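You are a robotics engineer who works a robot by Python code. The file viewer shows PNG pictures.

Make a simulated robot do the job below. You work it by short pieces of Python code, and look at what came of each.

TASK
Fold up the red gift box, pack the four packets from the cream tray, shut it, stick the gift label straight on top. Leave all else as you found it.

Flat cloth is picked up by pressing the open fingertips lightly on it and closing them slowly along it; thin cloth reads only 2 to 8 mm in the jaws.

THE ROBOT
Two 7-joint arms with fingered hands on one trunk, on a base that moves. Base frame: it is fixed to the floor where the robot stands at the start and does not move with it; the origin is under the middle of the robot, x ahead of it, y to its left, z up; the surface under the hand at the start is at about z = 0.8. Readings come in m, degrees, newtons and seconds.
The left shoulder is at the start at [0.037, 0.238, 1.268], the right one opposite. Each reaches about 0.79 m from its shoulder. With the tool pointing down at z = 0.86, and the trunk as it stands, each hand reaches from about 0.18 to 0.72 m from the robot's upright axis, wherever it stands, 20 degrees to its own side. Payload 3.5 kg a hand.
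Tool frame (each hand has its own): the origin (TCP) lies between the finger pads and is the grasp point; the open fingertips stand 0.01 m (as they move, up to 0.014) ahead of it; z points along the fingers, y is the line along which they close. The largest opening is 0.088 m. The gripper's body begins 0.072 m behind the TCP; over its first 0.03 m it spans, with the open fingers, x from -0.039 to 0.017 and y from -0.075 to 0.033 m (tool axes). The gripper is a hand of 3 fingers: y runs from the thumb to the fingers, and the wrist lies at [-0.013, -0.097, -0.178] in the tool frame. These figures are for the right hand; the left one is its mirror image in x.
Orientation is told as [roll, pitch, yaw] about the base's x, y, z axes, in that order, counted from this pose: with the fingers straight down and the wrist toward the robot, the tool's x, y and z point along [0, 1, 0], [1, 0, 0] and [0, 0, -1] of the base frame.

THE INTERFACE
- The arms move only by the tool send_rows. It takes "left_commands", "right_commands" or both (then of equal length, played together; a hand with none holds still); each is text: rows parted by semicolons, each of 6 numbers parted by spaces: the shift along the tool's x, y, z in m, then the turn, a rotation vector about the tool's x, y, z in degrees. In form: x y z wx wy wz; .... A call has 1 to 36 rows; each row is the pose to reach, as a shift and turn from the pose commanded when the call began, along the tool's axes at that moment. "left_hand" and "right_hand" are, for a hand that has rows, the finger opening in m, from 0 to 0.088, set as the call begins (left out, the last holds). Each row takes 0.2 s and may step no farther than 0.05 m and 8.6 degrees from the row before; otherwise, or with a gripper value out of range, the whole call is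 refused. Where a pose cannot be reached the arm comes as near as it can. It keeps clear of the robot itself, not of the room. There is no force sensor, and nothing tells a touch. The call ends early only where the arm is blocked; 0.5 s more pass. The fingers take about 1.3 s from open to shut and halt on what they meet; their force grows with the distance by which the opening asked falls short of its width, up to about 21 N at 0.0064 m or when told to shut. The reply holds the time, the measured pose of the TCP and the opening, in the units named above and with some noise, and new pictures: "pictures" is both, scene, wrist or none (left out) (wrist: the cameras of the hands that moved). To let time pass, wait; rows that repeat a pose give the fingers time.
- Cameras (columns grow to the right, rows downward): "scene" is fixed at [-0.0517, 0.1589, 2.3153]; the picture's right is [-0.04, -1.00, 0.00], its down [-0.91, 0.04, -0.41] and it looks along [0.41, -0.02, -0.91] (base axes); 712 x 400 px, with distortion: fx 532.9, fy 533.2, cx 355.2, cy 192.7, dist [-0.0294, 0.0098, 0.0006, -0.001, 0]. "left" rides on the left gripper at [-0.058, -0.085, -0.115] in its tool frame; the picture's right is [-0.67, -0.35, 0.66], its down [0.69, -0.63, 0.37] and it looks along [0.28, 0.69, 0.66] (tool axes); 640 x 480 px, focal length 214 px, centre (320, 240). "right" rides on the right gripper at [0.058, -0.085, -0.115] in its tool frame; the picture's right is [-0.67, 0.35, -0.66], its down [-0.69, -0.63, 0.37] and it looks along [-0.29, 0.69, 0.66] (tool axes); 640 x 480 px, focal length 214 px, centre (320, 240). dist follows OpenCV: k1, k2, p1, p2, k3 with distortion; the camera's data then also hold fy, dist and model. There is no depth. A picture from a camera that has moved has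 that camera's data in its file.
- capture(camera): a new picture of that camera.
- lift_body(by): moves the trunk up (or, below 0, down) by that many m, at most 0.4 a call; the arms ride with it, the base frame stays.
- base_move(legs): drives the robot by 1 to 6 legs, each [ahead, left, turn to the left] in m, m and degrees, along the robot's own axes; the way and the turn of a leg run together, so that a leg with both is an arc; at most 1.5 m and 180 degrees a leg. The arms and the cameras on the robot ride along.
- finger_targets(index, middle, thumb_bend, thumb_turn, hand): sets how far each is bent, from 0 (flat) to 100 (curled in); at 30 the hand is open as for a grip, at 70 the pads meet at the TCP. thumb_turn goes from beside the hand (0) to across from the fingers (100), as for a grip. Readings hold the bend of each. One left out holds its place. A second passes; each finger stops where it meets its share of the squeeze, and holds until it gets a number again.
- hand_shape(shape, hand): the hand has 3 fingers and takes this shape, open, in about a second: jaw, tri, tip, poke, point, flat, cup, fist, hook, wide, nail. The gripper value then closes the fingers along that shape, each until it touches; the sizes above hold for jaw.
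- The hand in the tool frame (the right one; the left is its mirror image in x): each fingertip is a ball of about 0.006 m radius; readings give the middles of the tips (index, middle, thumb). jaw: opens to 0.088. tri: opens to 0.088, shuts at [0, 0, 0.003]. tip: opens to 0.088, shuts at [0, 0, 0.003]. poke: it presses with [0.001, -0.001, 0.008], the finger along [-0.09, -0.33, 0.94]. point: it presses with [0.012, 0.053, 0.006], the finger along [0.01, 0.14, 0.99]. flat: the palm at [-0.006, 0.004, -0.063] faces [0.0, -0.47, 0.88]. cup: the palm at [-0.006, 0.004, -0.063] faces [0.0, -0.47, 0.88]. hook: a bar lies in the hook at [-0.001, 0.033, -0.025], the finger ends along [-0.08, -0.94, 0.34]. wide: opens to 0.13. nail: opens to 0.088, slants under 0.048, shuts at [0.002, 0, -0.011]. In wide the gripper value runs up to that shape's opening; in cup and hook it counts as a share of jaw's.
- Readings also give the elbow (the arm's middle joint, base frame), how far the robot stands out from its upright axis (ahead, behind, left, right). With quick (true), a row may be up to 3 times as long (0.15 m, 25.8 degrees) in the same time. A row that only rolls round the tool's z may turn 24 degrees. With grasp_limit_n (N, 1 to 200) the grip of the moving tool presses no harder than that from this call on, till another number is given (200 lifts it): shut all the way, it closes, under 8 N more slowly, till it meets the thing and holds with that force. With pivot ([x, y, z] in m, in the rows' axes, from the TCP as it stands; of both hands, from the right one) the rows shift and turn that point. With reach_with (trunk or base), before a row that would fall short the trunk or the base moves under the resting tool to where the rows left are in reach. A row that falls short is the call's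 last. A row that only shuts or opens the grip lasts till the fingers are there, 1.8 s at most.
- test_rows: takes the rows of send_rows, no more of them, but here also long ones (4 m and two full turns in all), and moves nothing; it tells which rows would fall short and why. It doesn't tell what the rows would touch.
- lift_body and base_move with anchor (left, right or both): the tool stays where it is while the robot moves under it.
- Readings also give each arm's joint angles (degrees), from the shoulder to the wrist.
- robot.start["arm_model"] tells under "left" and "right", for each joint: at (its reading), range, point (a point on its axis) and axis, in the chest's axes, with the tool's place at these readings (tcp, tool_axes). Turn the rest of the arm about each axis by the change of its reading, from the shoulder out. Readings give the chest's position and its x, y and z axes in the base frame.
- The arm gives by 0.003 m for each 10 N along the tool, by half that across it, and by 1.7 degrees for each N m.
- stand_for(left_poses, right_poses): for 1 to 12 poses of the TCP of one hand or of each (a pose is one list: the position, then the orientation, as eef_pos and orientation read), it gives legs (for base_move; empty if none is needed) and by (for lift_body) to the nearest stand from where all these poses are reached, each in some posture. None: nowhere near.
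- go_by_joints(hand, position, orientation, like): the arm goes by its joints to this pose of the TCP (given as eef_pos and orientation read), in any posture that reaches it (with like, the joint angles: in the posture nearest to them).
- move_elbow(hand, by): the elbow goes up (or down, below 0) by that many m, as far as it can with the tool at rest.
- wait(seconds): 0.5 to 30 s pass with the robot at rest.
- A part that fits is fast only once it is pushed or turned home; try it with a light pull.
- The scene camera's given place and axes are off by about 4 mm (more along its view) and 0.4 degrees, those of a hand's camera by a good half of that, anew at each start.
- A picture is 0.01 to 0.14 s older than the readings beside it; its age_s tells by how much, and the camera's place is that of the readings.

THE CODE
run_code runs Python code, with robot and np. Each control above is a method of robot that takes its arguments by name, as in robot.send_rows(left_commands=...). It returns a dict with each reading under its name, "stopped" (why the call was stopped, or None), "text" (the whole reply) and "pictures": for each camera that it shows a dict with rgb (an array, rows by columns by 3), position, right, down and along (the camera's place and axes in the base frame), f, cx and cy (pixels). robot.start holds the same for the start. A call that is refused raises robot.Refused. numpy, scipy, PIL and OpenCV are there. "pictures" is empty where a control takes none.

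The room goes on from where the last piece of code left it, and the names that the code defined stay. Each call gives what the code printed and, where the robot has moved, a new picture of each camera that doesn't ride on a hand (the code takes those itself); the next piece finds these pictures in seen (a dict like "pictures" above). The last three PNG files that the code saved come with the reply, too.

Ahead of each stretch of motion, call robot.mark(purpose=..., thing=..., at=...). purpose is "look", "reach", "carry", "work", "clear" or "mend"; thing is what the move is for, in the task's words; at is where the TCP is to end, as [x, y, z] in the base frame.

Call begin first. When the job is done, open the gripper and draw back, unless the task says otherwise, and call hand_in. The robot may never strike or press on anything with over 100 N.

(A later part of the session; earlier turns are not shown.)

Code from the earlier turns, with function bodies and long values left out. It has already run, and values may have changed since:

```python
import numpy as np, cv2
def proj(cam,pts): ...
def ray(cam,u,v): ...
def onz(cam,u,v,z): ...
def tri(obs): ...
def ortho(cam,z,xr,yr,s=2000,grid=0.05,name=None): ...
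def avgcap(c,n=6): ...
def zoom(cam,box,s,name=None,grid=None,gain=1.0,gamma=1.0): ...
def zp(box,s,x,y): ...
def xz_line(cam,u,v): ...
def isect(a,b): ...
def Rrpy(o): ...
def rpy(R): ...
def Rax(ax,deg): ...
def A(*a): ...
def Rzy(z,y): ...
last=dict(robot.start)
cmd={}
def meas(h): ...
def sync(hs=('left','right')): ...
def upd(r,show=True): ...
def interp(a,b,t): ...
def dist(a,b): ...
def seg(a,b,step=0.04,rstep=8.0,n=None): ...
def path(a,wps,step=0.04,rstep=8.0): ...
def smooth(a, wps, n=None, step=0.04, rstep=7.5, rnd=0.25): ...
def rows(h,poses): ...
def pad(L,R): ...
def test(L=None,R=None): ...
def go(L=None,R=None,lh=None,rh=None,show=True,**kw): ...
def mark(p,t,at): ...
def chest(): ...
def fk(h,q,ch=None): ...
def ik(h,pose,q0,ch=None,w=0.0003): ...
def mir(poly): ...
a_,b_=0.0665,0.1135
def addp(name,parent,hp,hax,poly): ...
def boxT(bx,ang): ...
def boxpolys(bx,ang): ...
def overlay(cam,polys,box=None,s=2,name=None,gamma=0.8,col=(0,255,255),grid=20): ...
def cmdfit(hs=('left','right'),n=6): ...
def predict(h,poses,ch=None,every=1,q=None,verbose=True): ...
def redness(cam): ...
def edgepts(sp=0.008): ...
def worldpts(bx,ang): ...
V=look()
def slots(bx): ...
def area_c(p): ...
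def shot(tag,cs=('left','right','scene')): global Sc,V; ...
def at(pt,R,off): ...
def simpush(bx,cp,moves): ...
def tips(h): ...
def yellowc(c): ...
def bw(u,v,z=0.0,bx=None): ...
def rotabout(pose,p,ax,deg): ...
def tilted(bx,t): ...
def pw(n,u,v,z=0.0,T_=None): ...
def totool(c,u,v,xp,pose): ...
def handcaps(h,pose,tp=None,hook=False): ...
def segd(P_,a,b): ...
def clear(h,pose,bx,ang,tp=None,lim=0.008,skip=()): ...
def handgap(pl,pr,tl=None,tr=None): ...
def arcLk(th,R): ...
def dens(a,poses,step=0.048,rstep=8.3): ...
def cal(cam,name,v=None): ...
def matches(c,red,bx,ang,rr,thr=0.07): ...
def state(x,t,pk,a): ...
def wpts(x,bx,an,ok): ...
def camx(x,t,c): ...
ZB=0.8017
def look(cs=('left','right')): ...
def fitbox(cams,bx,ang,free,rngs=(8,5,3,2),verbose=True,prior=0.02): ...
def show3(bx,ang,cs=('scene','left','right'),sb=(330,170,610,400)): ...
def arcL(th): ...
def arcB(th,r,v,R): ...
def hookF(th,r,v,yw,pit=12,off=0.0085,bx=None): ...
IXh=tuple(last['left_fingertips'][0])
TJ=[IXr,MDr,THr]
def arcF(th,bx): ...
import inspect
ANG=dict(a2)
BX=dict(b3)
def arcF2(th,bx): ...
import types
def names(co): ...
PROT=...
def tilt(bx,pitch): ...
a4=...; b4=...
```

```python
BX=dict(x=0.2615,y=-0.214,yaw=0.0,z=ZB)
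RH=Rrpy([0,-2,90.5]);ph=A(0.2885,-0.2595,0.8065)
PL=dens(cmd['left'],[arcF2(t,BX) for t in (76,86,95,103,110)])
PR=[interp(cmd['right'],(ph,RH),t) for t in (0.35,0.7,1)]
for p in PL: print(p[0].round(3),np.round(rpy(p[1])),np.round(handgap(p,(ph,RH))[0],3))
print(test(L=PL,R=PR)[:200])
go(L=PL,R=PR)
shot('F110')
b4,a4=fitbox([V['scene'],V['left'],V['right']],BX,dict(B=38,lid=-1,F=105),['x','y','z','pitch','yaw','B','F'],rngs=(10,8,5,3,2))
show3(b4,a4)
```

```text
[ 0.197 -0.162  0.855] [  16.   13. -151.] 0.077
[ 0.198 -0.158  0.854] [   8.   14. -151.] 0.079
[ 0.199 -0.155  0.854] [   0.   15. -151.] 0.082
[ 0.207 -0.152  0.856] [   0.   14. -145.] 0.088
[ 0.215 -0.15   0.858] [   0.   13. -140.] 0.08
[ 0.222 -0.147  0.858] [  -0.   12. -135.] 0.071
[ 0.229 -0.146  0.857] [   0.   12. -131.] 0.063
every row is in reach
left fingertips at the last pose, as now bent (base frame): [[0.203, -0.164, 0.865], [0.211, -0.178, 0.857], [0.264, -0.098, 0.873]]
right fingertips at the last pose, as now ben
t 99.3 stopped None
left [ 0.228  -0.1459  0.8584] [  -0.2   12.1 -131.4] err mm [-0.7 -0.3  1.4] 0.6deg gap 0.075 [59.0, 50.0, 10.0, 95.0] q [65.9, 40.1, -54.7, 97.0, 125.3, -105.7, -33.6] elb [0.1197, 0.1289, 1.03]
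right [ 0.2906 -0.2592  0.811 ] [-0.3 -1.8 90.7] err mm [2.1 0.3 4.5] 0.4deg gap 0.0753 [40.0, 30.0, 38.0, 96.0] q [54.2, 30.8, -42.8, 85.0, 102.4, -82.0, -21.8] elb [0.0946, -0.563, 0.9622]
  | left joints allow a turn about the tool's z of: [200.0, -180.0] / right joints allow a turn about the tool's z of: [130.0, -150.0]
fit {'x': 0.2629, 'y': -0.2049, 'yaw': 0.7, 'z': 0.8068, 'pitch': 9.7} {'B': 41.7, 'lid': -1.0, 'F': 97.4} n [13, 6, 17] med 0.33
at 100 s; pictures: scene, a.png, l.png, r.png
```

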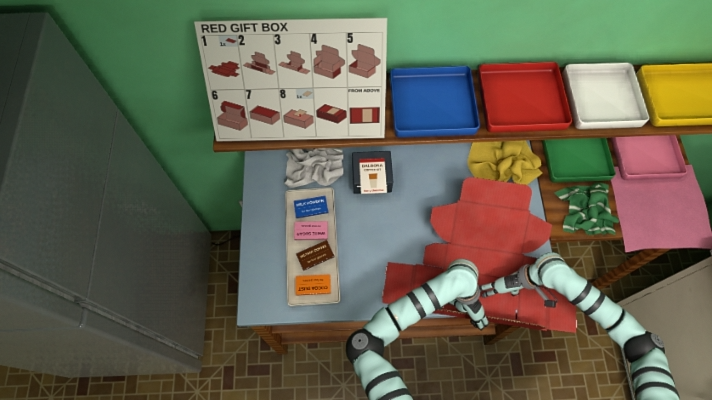

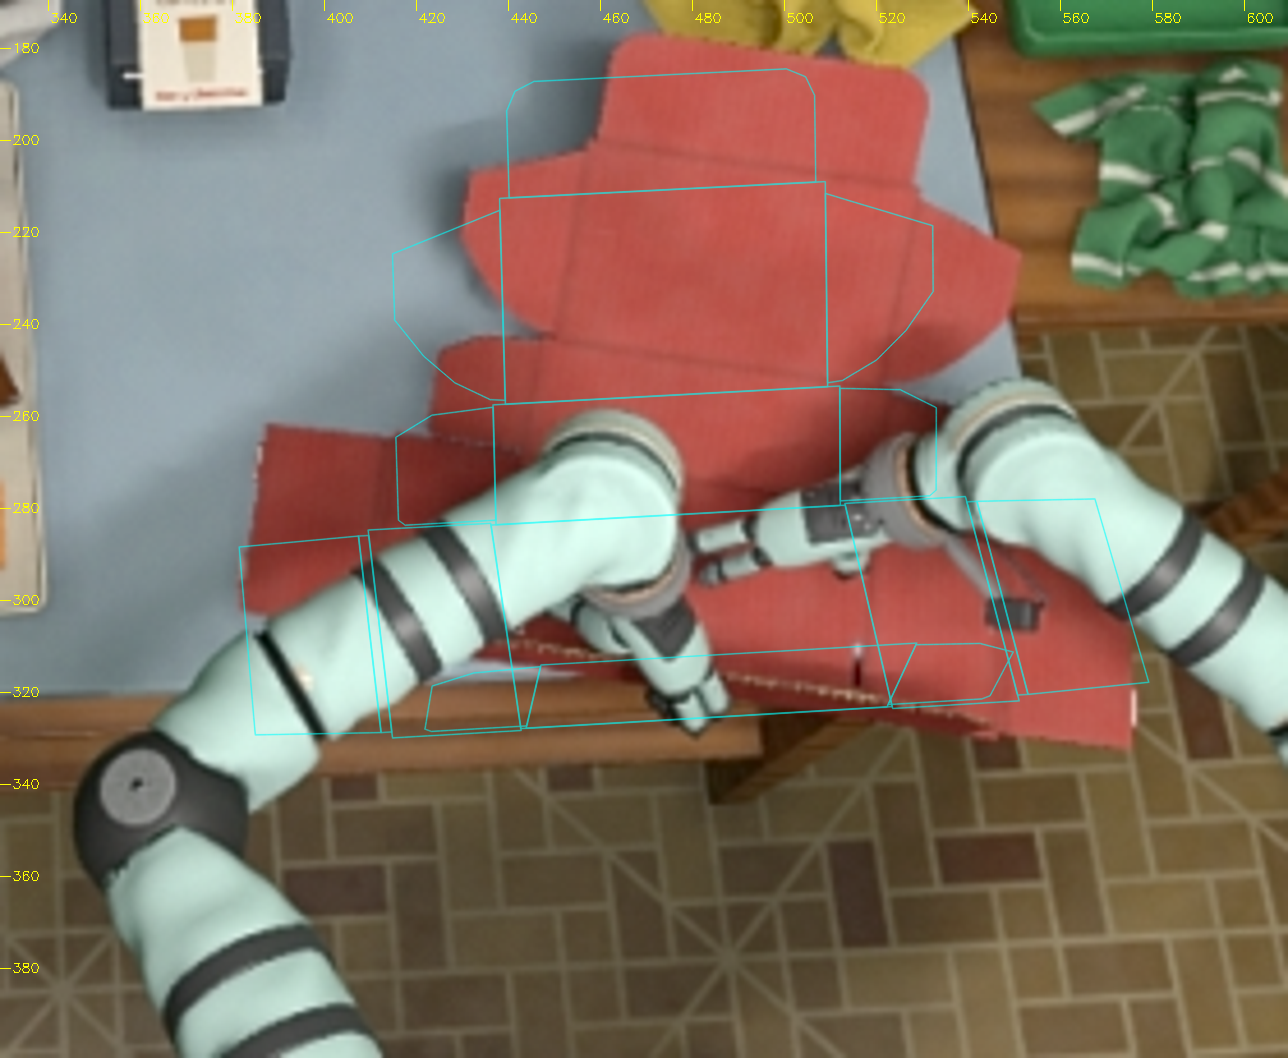

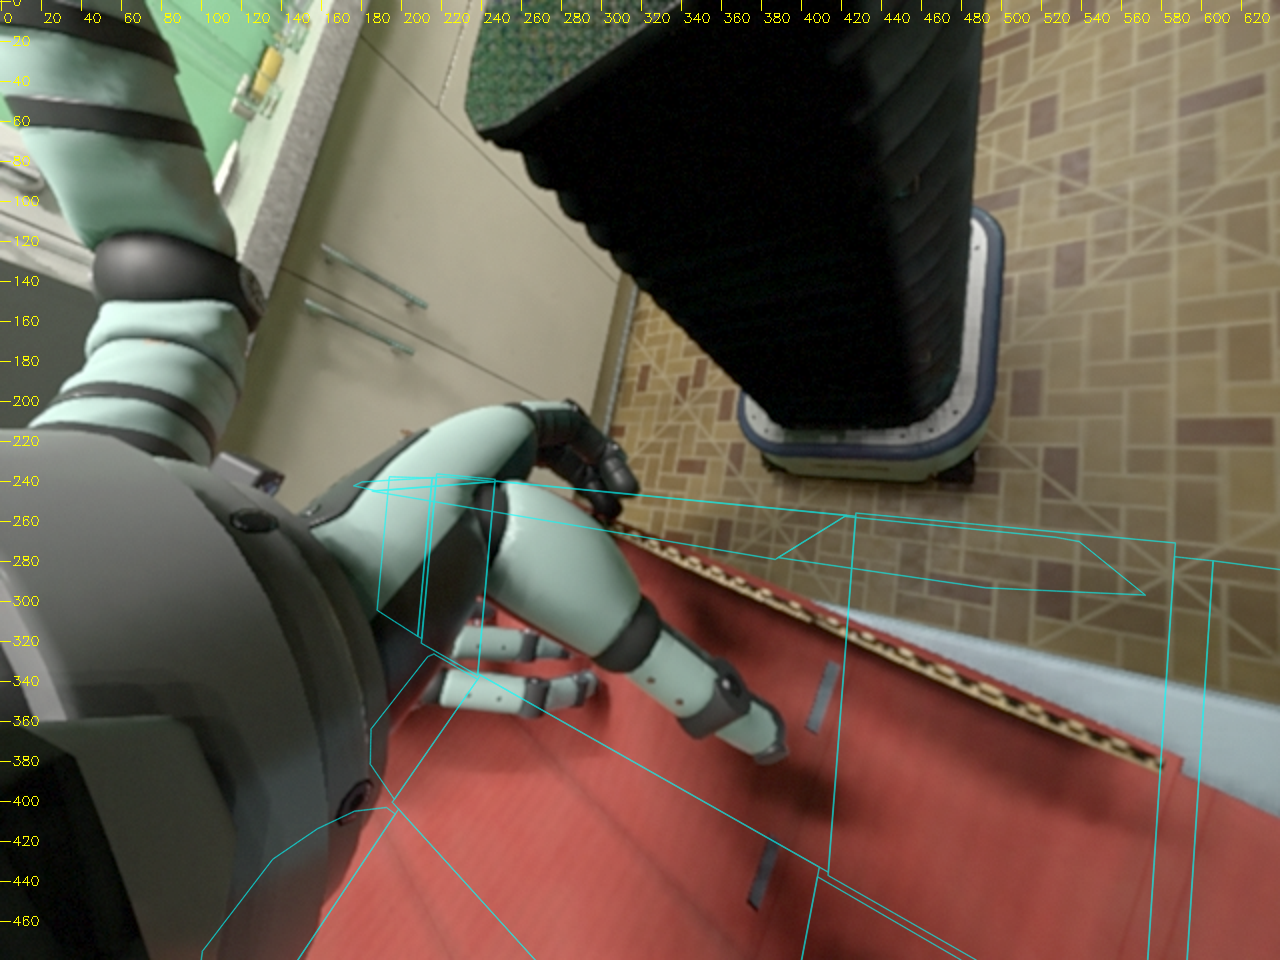

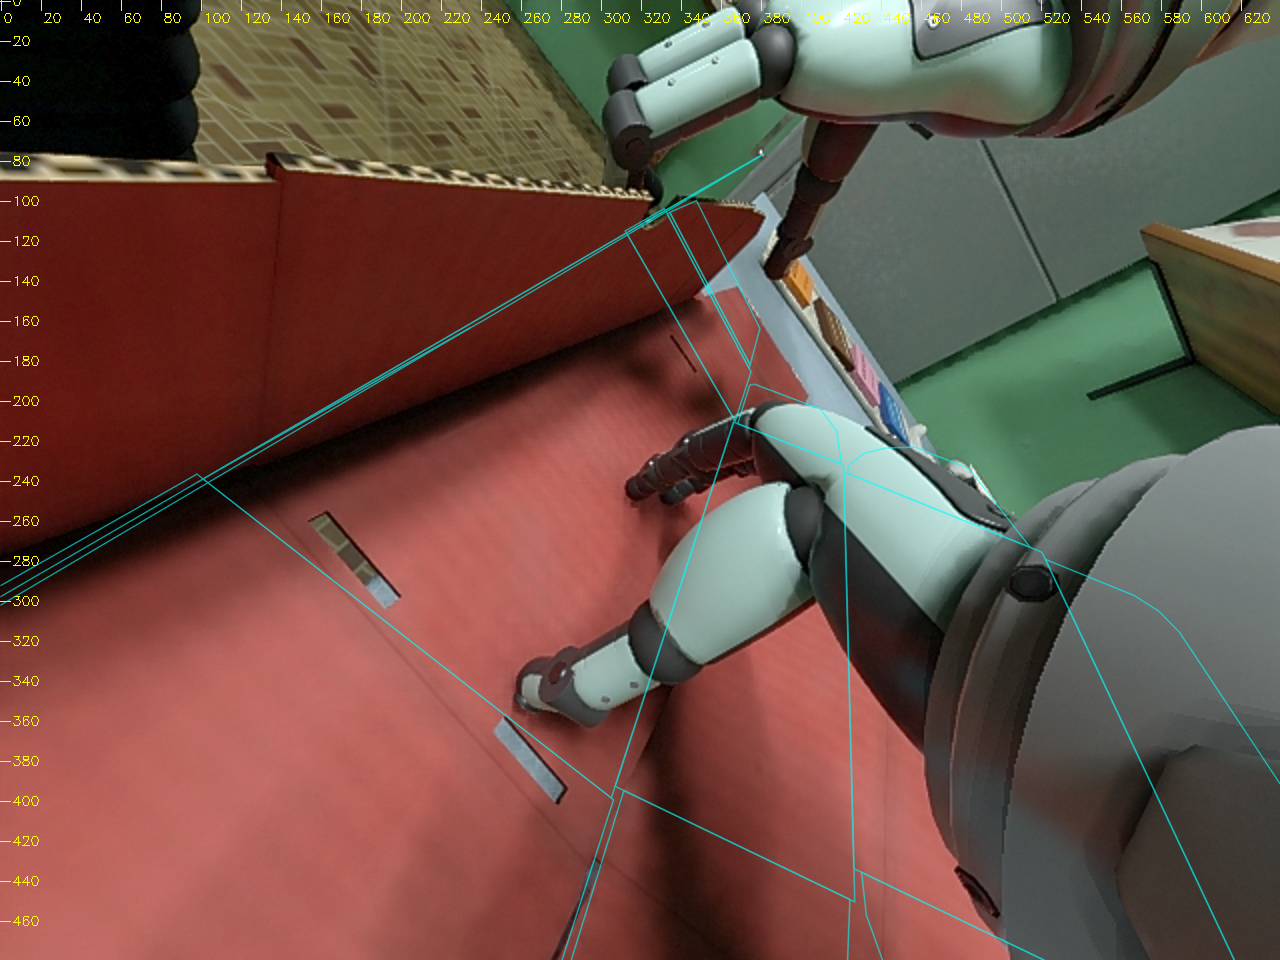

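```python
b4,a4=fitbox([V['scene']],dict(x=0.285,y=-0.208,yaw=-12,z=ZB),dict(B=38,lid=-1,F=80),['x','y','yaw','B'],rngs=(14,8,5,3,2))
b4,a4=fitbox([V['scene'],V['left'],V['right']],b4,a4,['x','y','yaw','B','F'],rngs=(10,8,5,3,2))
show3(b4,a4)
print(tips('left'),tips('right'))
```

```text
fit {'x': 0.2829, 'y': -0.2088, 'yaw': -11.4, 'z': 0.8017} {'B': 36.4, 'lid': -1.0, 'F': 80.0} n [134] med 0.33
fit {'x': 0.2829, 'y': -0.2089, 'yaw': -11.5, 'z': 0.8017} {'B': 36.3, 'lid': -1.0, 'F': 81.2} n [123, 12, 33] med 0.28
[[ 0.2042 -0.1652  0.8657]
 [ 0.2113 -0.1773  0.8591]
 [ 0.2642 -0.0993  0.874 ]] [[ 0.2843 -0.2211  0.8072]
 [ 0.2986 -0.2104  0.8096]
 [ 0.2855 -0.3072  0.8083]]
at 100 s; pictures: a.png, l.png, r.png
```

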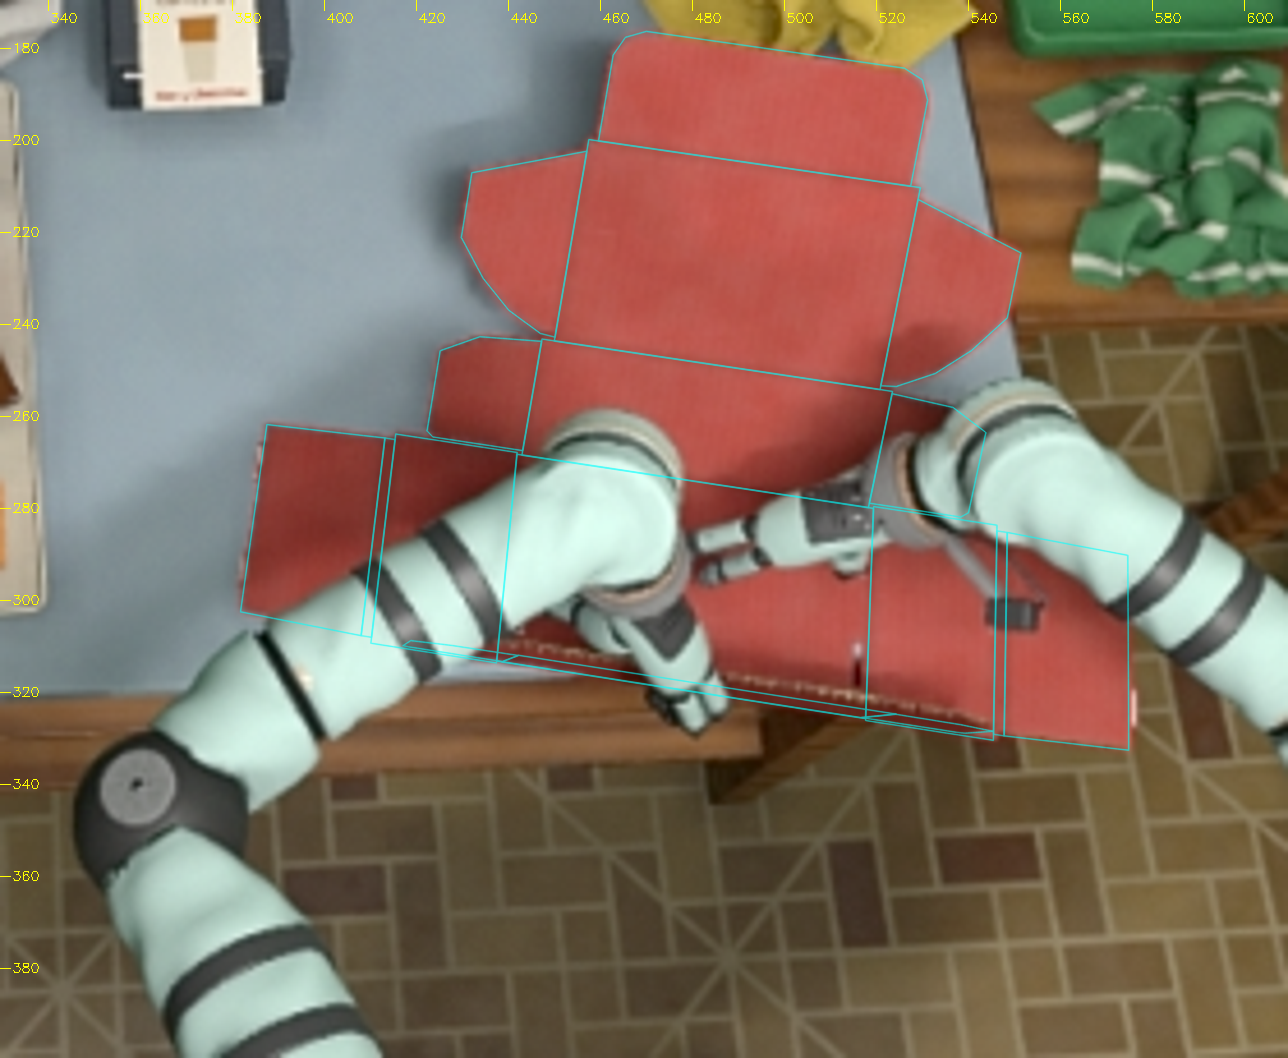

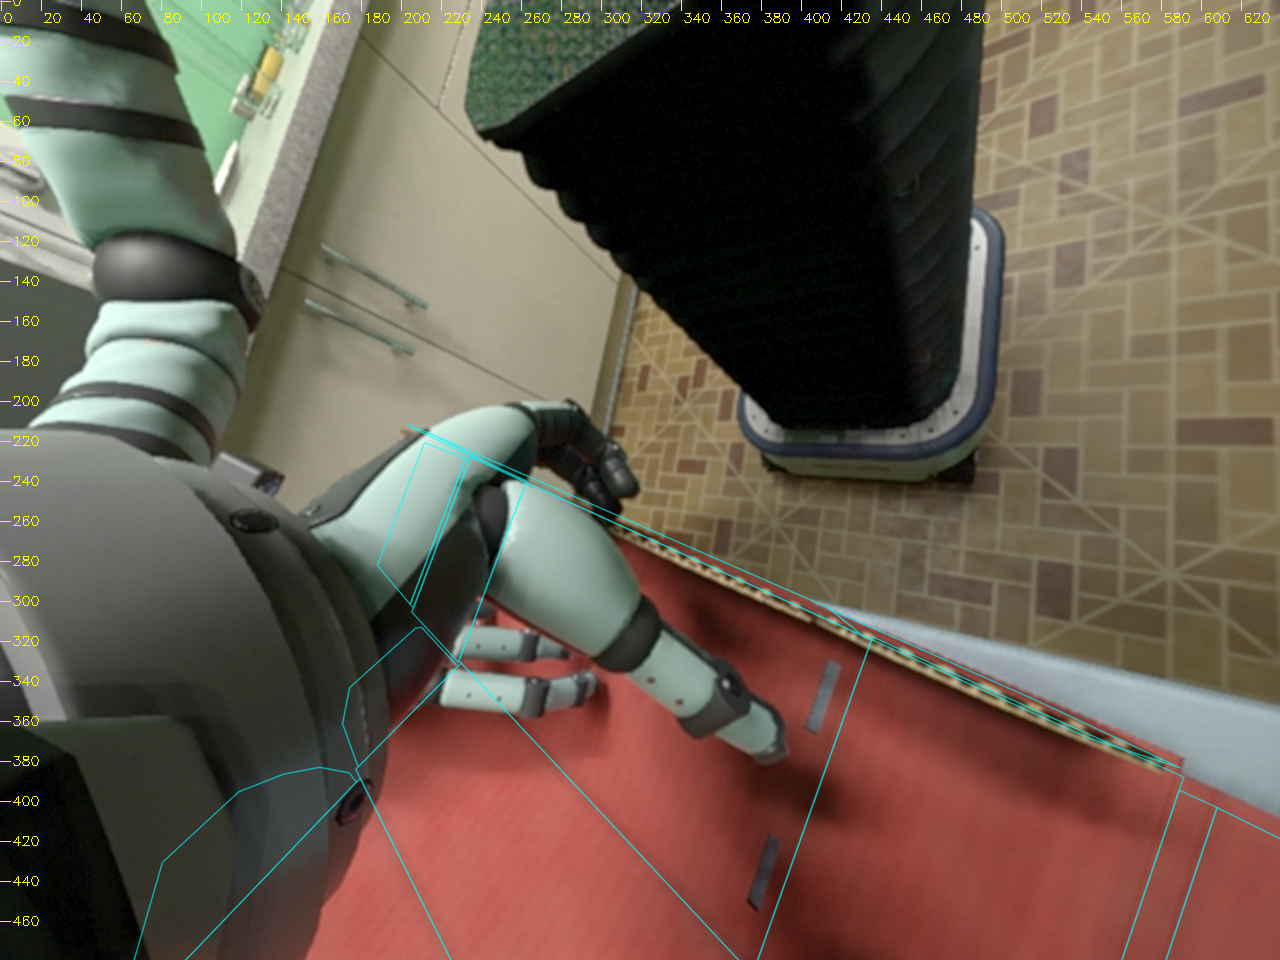

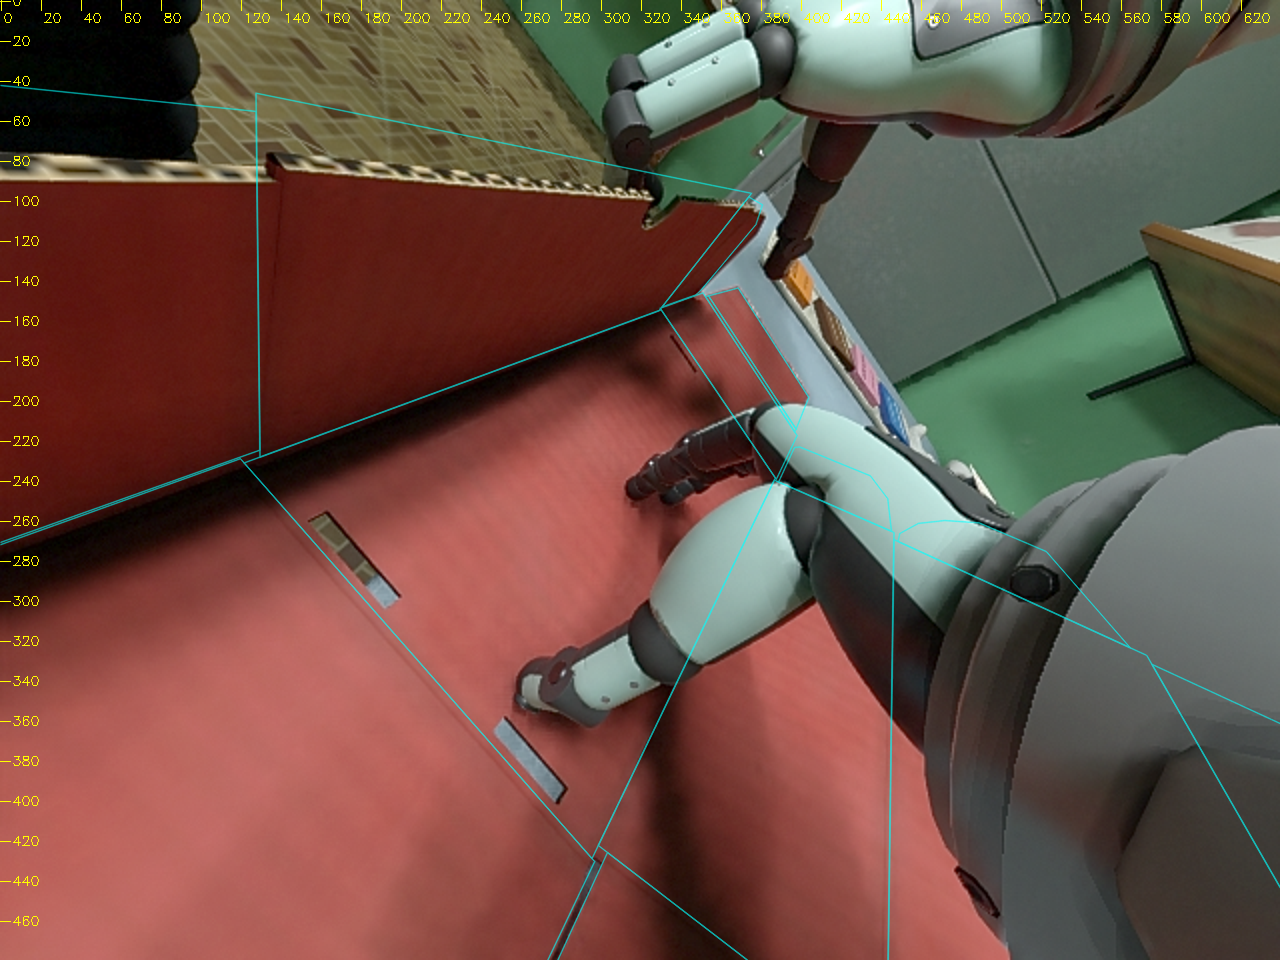

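```python
BX=dict(b4);ANG=dict(B=36.3,lid=-1,F=88)
tr=tips('right');axv=tr[1]-tr[2];axv/=np.linalg.norm(axv)
RH0=cmd['right'];pv=tr[1]+(RH0[0]-meas('right')[0])
def leanR(d): 
    Rm=Rax(axv,d);return (pv+Rm@(RH0[0]-pv),Rm@RH0[1])
def arcF3(th,bx):
    return hookF(th,np.interp(th,[88,120,172],[0.064,0.061,0.056]),np.interp(th,[88,120,172],[0.028,0.032,0.045]),np.interp(th,[88,120,172],[-120,-112,-100]),12,np.interp(th,[88,140,172],[0.0135,0.0135,0.0135]),bx)
print(cmd['left'][0],rpy(cmd['left'][1]))
for th,ln in((88,0),(100,6),(112,12),(124,18),(136,23),(146,25),(154,25),(162,25),(170,25)):
    pl_=arcF3(th,BX);pr_=leanR(ln);an=dict(ANG,F=th)
    print(th,pl_[0].round(3),np.round(rpy(pl_[1])),clear('left',pl_,BX,an),'|',np.round(handgap(pl_,pr_)[0],3),handgap(pl_,pr_)[1:],'|',clear('right',pr_,BX,an,skip=('base',)))
print(test(R=dens(cmd['right'],[leanR(25)]))[:200]);o=predict('right',dens(cmd['right'],[leanR(25)]))
```

```text
[ 0.2287 -0.1456  0.857 ] [   0.       12.     -130.8333]
88 [ 0.233 -0.147  0.857] [   0.   12. -132.] middle3/F:-4 middle2/F:1 middle1/F:4 index3/F:5 | 0.06 ('middle3', 'index1') | index3/TABLE:-3 thumb3/TABLE:-3 middle3/TABLE:-1
100 [ 0.246 -0.147  0.858] [   0.   12. -129.] middle3/F:-6 middle2/F:1 index3/F:4 middle1/F:6 | 0.052 ('middle3', 'index1') | thumb3/TABLE:-3 index3/TABLE:-2 middle3/TABLE:-1
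112 [ 0.258 -0.147  0.856] [   0.   12. -126.] middle3/F:-6 middle2/F:0 index3/F:4 | 0.044 ('middle3', 'index1') | thumb3/TABLE:-3 index3/TABLE:-1 middle3/TABLE:-1
124 [ 0.269 -0.146  0.852] [   0.   12. -123.] middle3/F:-7 middle2/F:1 index3/F:5 thumb3/F:6 thumb3/eFL:8 | 0.036 ('middle2', 'index1') | thumb3/TABLE:-3 middle3/TABLE:-1 index3/TABLE:1
136 [ 0.279 -0.144  0.845] [   0.   12. -120.] middle3/F:-5 middle2/F:2 thumb3/eFL:4 index3/F:5 thumb3/F:5 | 0.028 ('middle2', 'index1') | thumb3/TABLE:-3 middle3/TABLE:-1 index3/TABLE:2
146 [ 0.286 -0.142  0.838] [   0.   12. -118.] middle3/F:-6 middle2/F:3 thumb3/eFL:3 index3/F:5 thumb3/F:8 | 0.022 ('middle2', 'index1') | thumb3/TABLE:-3 middle3/TABLE:-1 index3/TABLE:2 index1/F:7 index2/F:7
154 [ 0.29  -0.141  0.831] [   0.   12. -116.] middle3/F:-5 middle2/F:4 index3/F:5 thumb3/eFL:5 | 0.016 ('middle1', 'index1') | thumb3/TABLE:-3 index2/F:-1 middle3/TABLE:-1 index3/TABLE:2 index1/F:5 index3/F:5
162 [ 0.294 -0.139  0.824] [   0.   12. -114.] middle3/F:-4 index3/F:5 middle2/F:5 thumb3/eFL:7 | 0.011 ('middle1', 'index1') | index2/F:-7 index3/F:-5 thumb3/TABLE:-3 middle3/TABLE:-1 index3/TABLE:2 middle2/F:6 middle3/F:7
170 [ 0.296 -0.137  0.817] [   0.   12. -112.] middle3/F:-3 index3/F:6 middle2/F:7 | 0.009 ('middle1', 'index1') | index3/F:-6 thumb3/TABLE:-3 middle3/TABLE:-1 middle3/F:0 index2/F:1 index3/TABLE:2 middle2/F:4 thumb3/F:5
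every row is in reach
right fingertips at the last pose, as now bent (base frame): [[0.285, -0.212, 0.811], [0.298, -0.209, 0.805], [0.289, -0.306, 0.803]]
right max err 0.0mm 0.0deg elbow z min 0.968 end [ 0.123 -0.508  0.986] wrist z 0.953 0.977 q [  62.   22.  -43.   54.  129. -100.  -23.]
at 102 s; pictures: scene
```

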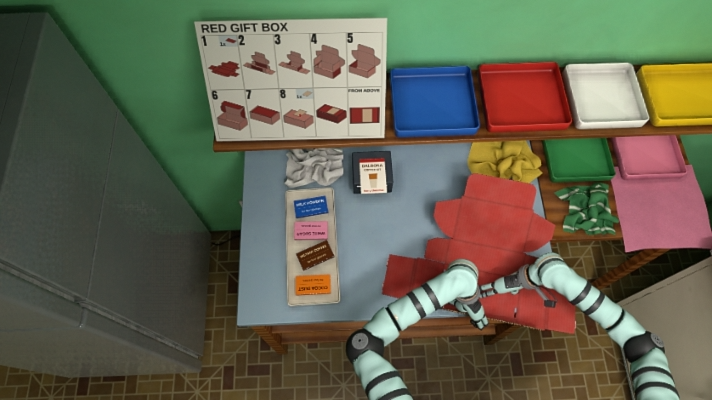

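```python
shot('F88b')
b4,a4=fitbox([V['scene']],dict(BX,yaw=-15,x=0.287),dict(B=36,lid=-1,F=82),['x','y','yaw','B'],rngs=(10,5,3,2))
b4,a4=fitbox([V['scene'],V['right']],b4,dict(a4,F=84),['x','y','yaw','B','F'],rngs=(10,5,3,2))
show3(b4,a4,cs=('scene','right'))
r=robot.capture(camera='scene');print(r['clock'])
```

```text
fit {'x': 0.2947, 'y': -0.209, 'yaw': -14.7, 'z': 0.8017} {'B': 37.8, 'lid': -1.0, 'F': 82.0} n [111] med 0.30
fit {'x': 0.2944, 'y': -0.209, 'yaw': -15.0, 'z': 0.8017} {'B': 36.9, 'lid': -1.0, 'F': 80.6} n [110, 45] med 0.30
Traceback (most recent call last):
  File "code62", line 6, in <module>
    r=robot.capture(camera='scene');print(r['clock'])
                                          ~^^^^^^^^^
KeyError: 'clock'
at 106 s; pictures: a.png, r.png
```

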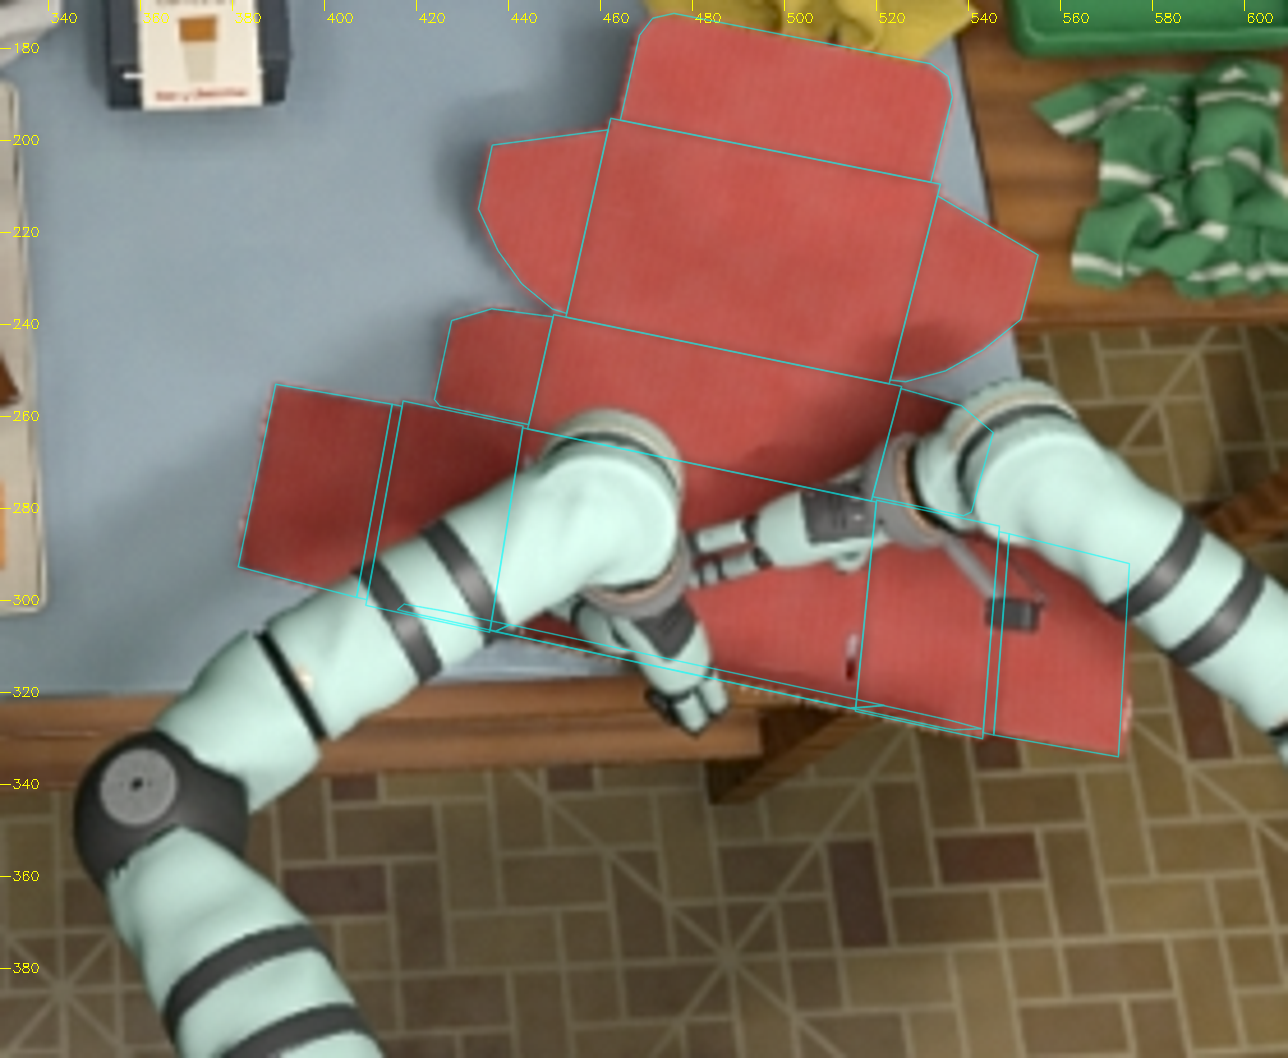

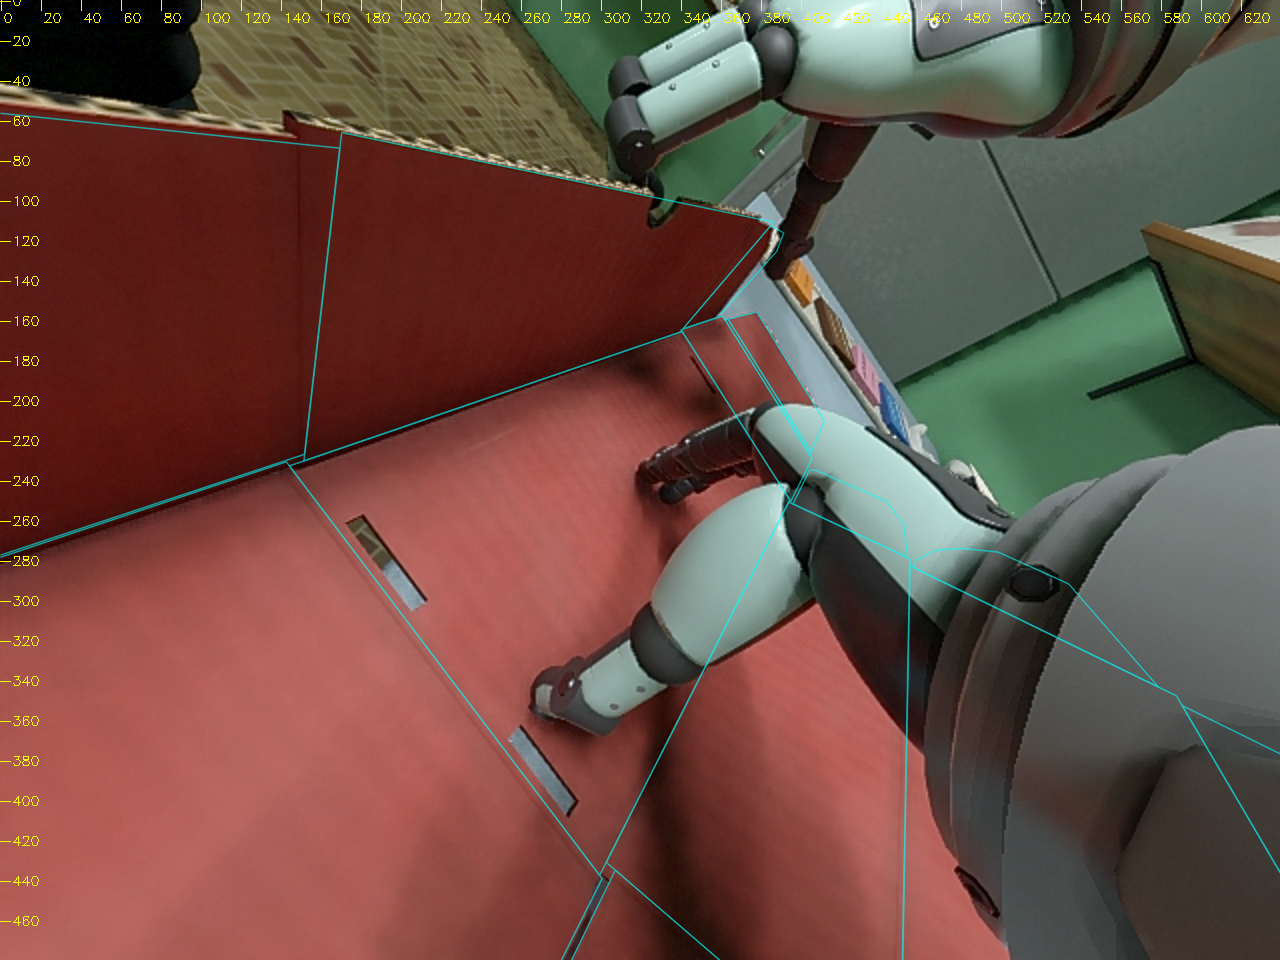

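```python
shot('F88c',('scene','right'))
b4,a4=fitbox([V['scene']],dict(b4,yaw=-17,x=0.299),dict(B=36,lid=-1,F=70),['x','y','yaw','B'],rngs=(10,5,3,2))
BX=dict(b4)
def inbox(p,bx):
    Rb,t=boxT(bx,{})['base'];return (np.asarray(p)-t)@Rb
tl_=inbox(tips('left'),BX);tr_=inbox(tips('right'),BX);print(tl_.round(3),tr_.round(3))
th0=np.degrees(np.arctan2(tl_[1][2],-(tl_[1][0]+a_)))+7.5;print('th0',th0)
```

```text
fit {'x': 0.2949, 'y': -0.2091, 'yaw': -14.8, 'z': 0.8017} {'B': 38.1, 'lid': -1.0, 'F': 70.0} n [98] med 0.27
[[-0.099  0.019  0.064]
 [-0.089  0.009  0.057]
 [-0.058  0.098  0.072]] [[-0.007 -0.014  0.005]
 [ 0.004 -0.     0.008]
 [ 0.016 -0.097  0.007]]
th0 76.12969689026046
at 108 s; pictures: none, as the robot has not moved
```

```python
def arcF3(th,bx):
    t=np.radians(th)
    r=np.interp(th,[30,88,120,172],[0.058,0.060,0.059,0.054]);v=np.interp(th,[30,76,120,172],[0.022,0.022,0.026,0.03])
    Rm=Rrpy([np.interp(th,[30,110,172],[0,0,-8]),np.interp(th,[30,80],[16,12]),np.interp(th,[30,76,120,172],[-135,-120,-110,-98])+bx['yaw']])
    off=0.0085
    return at(bw(-a_-r*np.cos(t)-off*np.sin(t),v,r*np.sin(t)-off*np.cos(t),bx),Rm,A(0.009,0.031,-0.009))
RH=Rax('z',BX['yaw'])@Rax('y',8)@Rrpy([0,0,90]);ph=bw(0.040,0.012,0,BX);ph[2]=0.8065
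print(ph,rpy(RH))
for th in (76,60,45,32,100,112,124,136,146,154,162,170,174):
    pl_=arcF3(th,BX);an=dict(ANG,F=th)
    print(th,pl_[0].round(3),np.round(rpy(pl_[1])),clear('left',pl_,BX,an),'|',np.round(handgap(pl_,(ph,RH),None,TJ)[0],3),handgap(pl_,(ph,RH),None,TJ)[1:],'|',clear('right',(ph,RH),BX,an,TJ,skip=('base',)))
print(cmd['left'][0],rpy(cmd['left'][1]))
o=predict('right',dens(cmd['right'],[(ph,RH)]))
o=predict('left',dens(cmd['left'],[arcF3(t,BX) for t in (60,32,76,120,174)]))
```

```text
[ 0.3366 -0.2077  0.8065] [ 8.      0.     75.2352]
76 [ 0.231 -0.136  0.855] [   0.   12. -135.] middle3/F:4 middle2/F:6 middle1/F:7 | 0.09 ('thumb3', 'index1') | middle3/TABLE:-4 index3/TABLE:-1 thumb3/TABLE:-1
60 [ 0.219 -0.134  0.847] [  -0.   14. -140.] middle2/F:2 middle1/F:3 middle3/F:4 | 0.093 ('thumb3', 'index1') | middle3/TABLE:-4 index3/TABLE:-1 thumb3/TABLE:-1
45 [ 0.212 -0.133  0.836] [   0.   15. -145.] middle2/F:-1 middle1/F:0 middle3/F:4 index3/F:5 | 0.094 ('thumb3', 'index1') | middle3/TABLE:-4 index3/TABLE:-1 thumb3/TABLE:-1
32 [ 0.207 -0.133  0.825] [   0.   16. -149.] middle2/F:-5 middle1/F:-1 index3/F:2 middle3/F:2 index2/F:5 | 0.093 ('thumb3', 'index1') | middle3/TABLE:-4 index3/TABLE:-1 thumb3/TABLE:-1
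100 [ 0.252 -0.139  0.86 ] [   0.   12. -129.] middle3/F:3 thumb3/F:5 thumb3/eFL:6 | 0.08 ('thumb3', 'index1') | middle3/TABLE:-4 index3/TABLE:-1 thumb3/TABLE:-1
112 [ 0.263 -0.14   0.858] [  -0.   12. -127.] thumb3/F:-1 thumb3/eFL:0 middle3/F:2 | 0.074 ('thumb3', 'index1') | middle3/TABLE:-4 index3/TABLE:-1 thumb3/TABLE:-1
124 [ 0.272 -0.141  0.853] [  -2.   12. -124.] thumb3/eFL:-4 thumb3/F:-1 middle3/F:2 | 0.064 ('palm', 'palm') | middle3/TABLE:-4 index3/TABLE:-1 thumb3/TABLE:-1
136 [ 0.28  -0.142  0.846] [  -3.   12. -121.] middle3/F:1 thumb3/eFL:2 thumb3/F:5 | 0.051 ('palm', 'palm') | middle3/TABLE:-4 index3/TABLE:-1 thumb3/TABLE:-1
146 [ 0.285 -0.143  0.839] [  -5.   12. -119.] middle3/F:1 thumb3/eFL:7 | 0.041 ('palm', 'palm') | middle3/TABLE:-4 index3/TABLE:-1 thumb3/TABLE:-1
154 [ 0.288 -0.143  0.832] [  -6.   12. -117.] middle3/F:1 | 0.034 ('palm', 'palm') | middle3/TABLE:-4 index3/TABLE:-1 thumb3/TABLE:-1
162 [ 0.291 -0.143  0.825] [  -7.   12. -115.] middle3/F:1 | 0.027 ('palm', 'palm') | middle3/TABLE:-4 index3/TABLE:-1 thumb3/TABLE:-1
170 [ 0.292 -0.143  0.818] [  -8.   12. -113.] middle3/F:1 | 0.022 ('palm', 'palm') | middle3/TABLE:-4 index3/TABLE:-1 thumb3/TABLE:-1
174 [ 0.292 -0.143  0.815] [  -8.   12. -113.] middle3/F:1 middle3/base:6 | 0.02 ('palm', 'palm') | middle3/TABLE:-4 index3/TABLE:-1 thumb3/TABLE:-1
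[ 0.2287 -0.1456  0.857 ] [   0.       12.     -130.8333]
right max err 0.0mm 0.0deg elbow z min 0.968 end [ 0.125 -0.491  0.984] wrist z 0.981 0.981 q [ 63.  20. -44.  63.  99. -78. -12.]
left max err 0.0mm 0.0deg elbow z min 1.013 end [0.135 0.086 1.023] wrist z 1.005 1.05 q [  68.   31.  -56.   70.  123. -102.  -32.]
at 108 s; pictures: none, as the robot has not moved
```

```python
MDh=A(0.009,0.031,-0.009);TH_=np.array([IXh,MDh,A(-0.004,-0.061,-0.003)])
def arcF3(th,bx):
    t=np.radians(th)
    r=np.interp(th,[30,60,88,120,172],[0.063,0.061,0.060,0.059,0.054]);v=np.interp(th,[30,76,120,172],[0.020,0.020,0.026,0.03])
    Rm=Rrpy([np.interp(th,[30,120,172],[0,0,-12]),np.interp(th,[30,80],[21,12]),np.interp(th,[30,76,120,140,172],[-140,-124,-124,-118,-102])+bx['yaw']])
    off=0.0085
    return at(bw(-a_-r*np.cos(t)-off*np.sin(t),v,r*np.sin(t)-off*np.cos(t),bx),Rm,MDh)
RH=Rax('z',BX['yaw'])@Rax('y',0)@Rrpy([0,-1,90]);ph=bw(0.040,0.012,0,BX);ph[2]=0.807
for th in (76,60,45,34,100,112,124,136,146,154,162,170,174):
    pl_=arcF3(th,BX);an=dict(ANG,F=th)
    print(th,pl_[0].round(3),np.round(rpy(pl_[1])),clear('left',pl_,BX,an,TH_),'|',np.round(handgap(pl_,(ph,RH),TH_,TJ)[0],3),handgap(pl_,(ph,RH),TH_,TJ)[1:])
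PL=dens(cmd['left'],[arcF3(t,BX) for t in (64,50,40,34)])
c0=cmd['right']
PR=[c0]*(len(PL)-1)+smooth(c0,[(c0[0]+A(0.004,0.002,0.02),interp(c0,(ph,RH),0.1)[1]),(ph+A(-0.004,-0.004,0.022),RH),(ph+A(0,0,0.005),RH)],step=0.025)+[(ph,RH)]
print(len(PL),len(PR))
mark('mend','red gift box (re-seat the hold on the base)',ph)
go(L=PL,R=PR)
shot('Frest1')
b4,a4=fitbox([V['scene'],V['left'],V['right']],BX,dict(B=38,lid=-1,F=36),['x','y','yaw','B','F'],rngs=(10,8,5,3,2))
show3(b4,a4)
```

```text
76 [ 0.232 -0.139  0.856] [   0.   13. -139.] middle3/F:2 middle2/F:6 | 0.079 ('thumb3', 'index1')
60 [ 0.22  -0.137  0.85 ] [   0.   16. -144.] middle3/F:2 middle2/F:4 middle1/F:6 | 0.083 ('thumb3', 'index1')
45 [ 0.211 -0.136  0.841] [   0.   18. -150.] middle2/F:1 middle3/F:1 index3/F:5 middle1/F:5 | 0.085 ('thumb3', 'index1')
34 [ 0.206 -0.136  0.832] [  -0.   20. -153.] middle2/F:0 middle3/F:1 index3/F:2 middle1/F:4 | 0.086 ('thumb3', 'index1')
100 [ 0.257 -0.142  0.86 ] [   0.   12. -139.] middle3/F:2 | 0.062 ('thumb3', 'index1')
112 [ 0.269 -0.144  0.857] [   0.   12. -139.] middle3/F:1 | 0.054 ('thumb3', 'index1')
124 [ 0.28  -0.145  0.853] [  -1.   12. -138.] middle3/F:1 | 0.048 ('thumb3', 'index1')
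136 [ 0.287 -0.145  0.846] [  -4.   12. -134.] middle3/F:1 thumb3/F:6 thumb3/eFL:7 | 0.039 ('palm', 'palm')
146 [ 0.291 -0.145  0.839] [  -6.   12. -130.] middle3/F:2 thumb3/F:4 thumb3/eFL:4 | 0.029 ('palm', 'palm')
154 [ 0.293 -0.144  0.833] [  -8.   12. -126.] middle3/F:1 thumb3/eFL:6 thumb3/F:8 | 0.021 ('palm', 'palm')
162 [ 0.294 -0.144  0.826] [ -10.   12. -122.] middle3/F:1 | 0.014 ('palm', 'palm')
170 [ 0.294 -0.143  0.819] [ -12.   12. -118.] middle3/F:1 | 0.008 ('palm', 'palm')
174 [ 0.294 -0.143  0.815] [ -12.   12. -117.] middle3/F:1 middle3/base:7 | 0.005 ('palm', 'palm')
5 10
t 110.9 stopped None
left [ 0.2041 -0.1366  0.8318] [   0.1   20.1 -153.3] err mm [-1.5 -0.7 -0.2] 0.2deg gap 0.075 [59.0, 53.0, 9.0, 95.0] q [64.5, 39.4, -59.3, 103.7, 120.8, -112.6, -44.0] elb [0.1195, 0.1303, 1.0229]
right [ 0.3361 -0.2071  0.8104] [-0.1 -1.3 75. ] err mm [-0.5  0.6  3.4] 0.4deg gap 0.0869 [31.0, 30.0, 30.0, 97.0] q [60.3, 22.2, -45.0, 74.0, 89.0, -73.4, -9.1] elb [0.1151, -0.512, 0.9743]
  | left joints allow a turn about the tool's z of: [180.0, -190.0] / right joints allow a turn about the tool's z of: [80.0, -50.0]
fit {'x': 0.2963, 'y': -0.2091, 'yaw': -15.0, 'z': 0.8017} {'B': 36.4, 'lid': -1.0, 'F': 42.8} n [98, 6, 48] med 0.24
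at 111 s; pictures: scene, a.png, l.png, r.png
```

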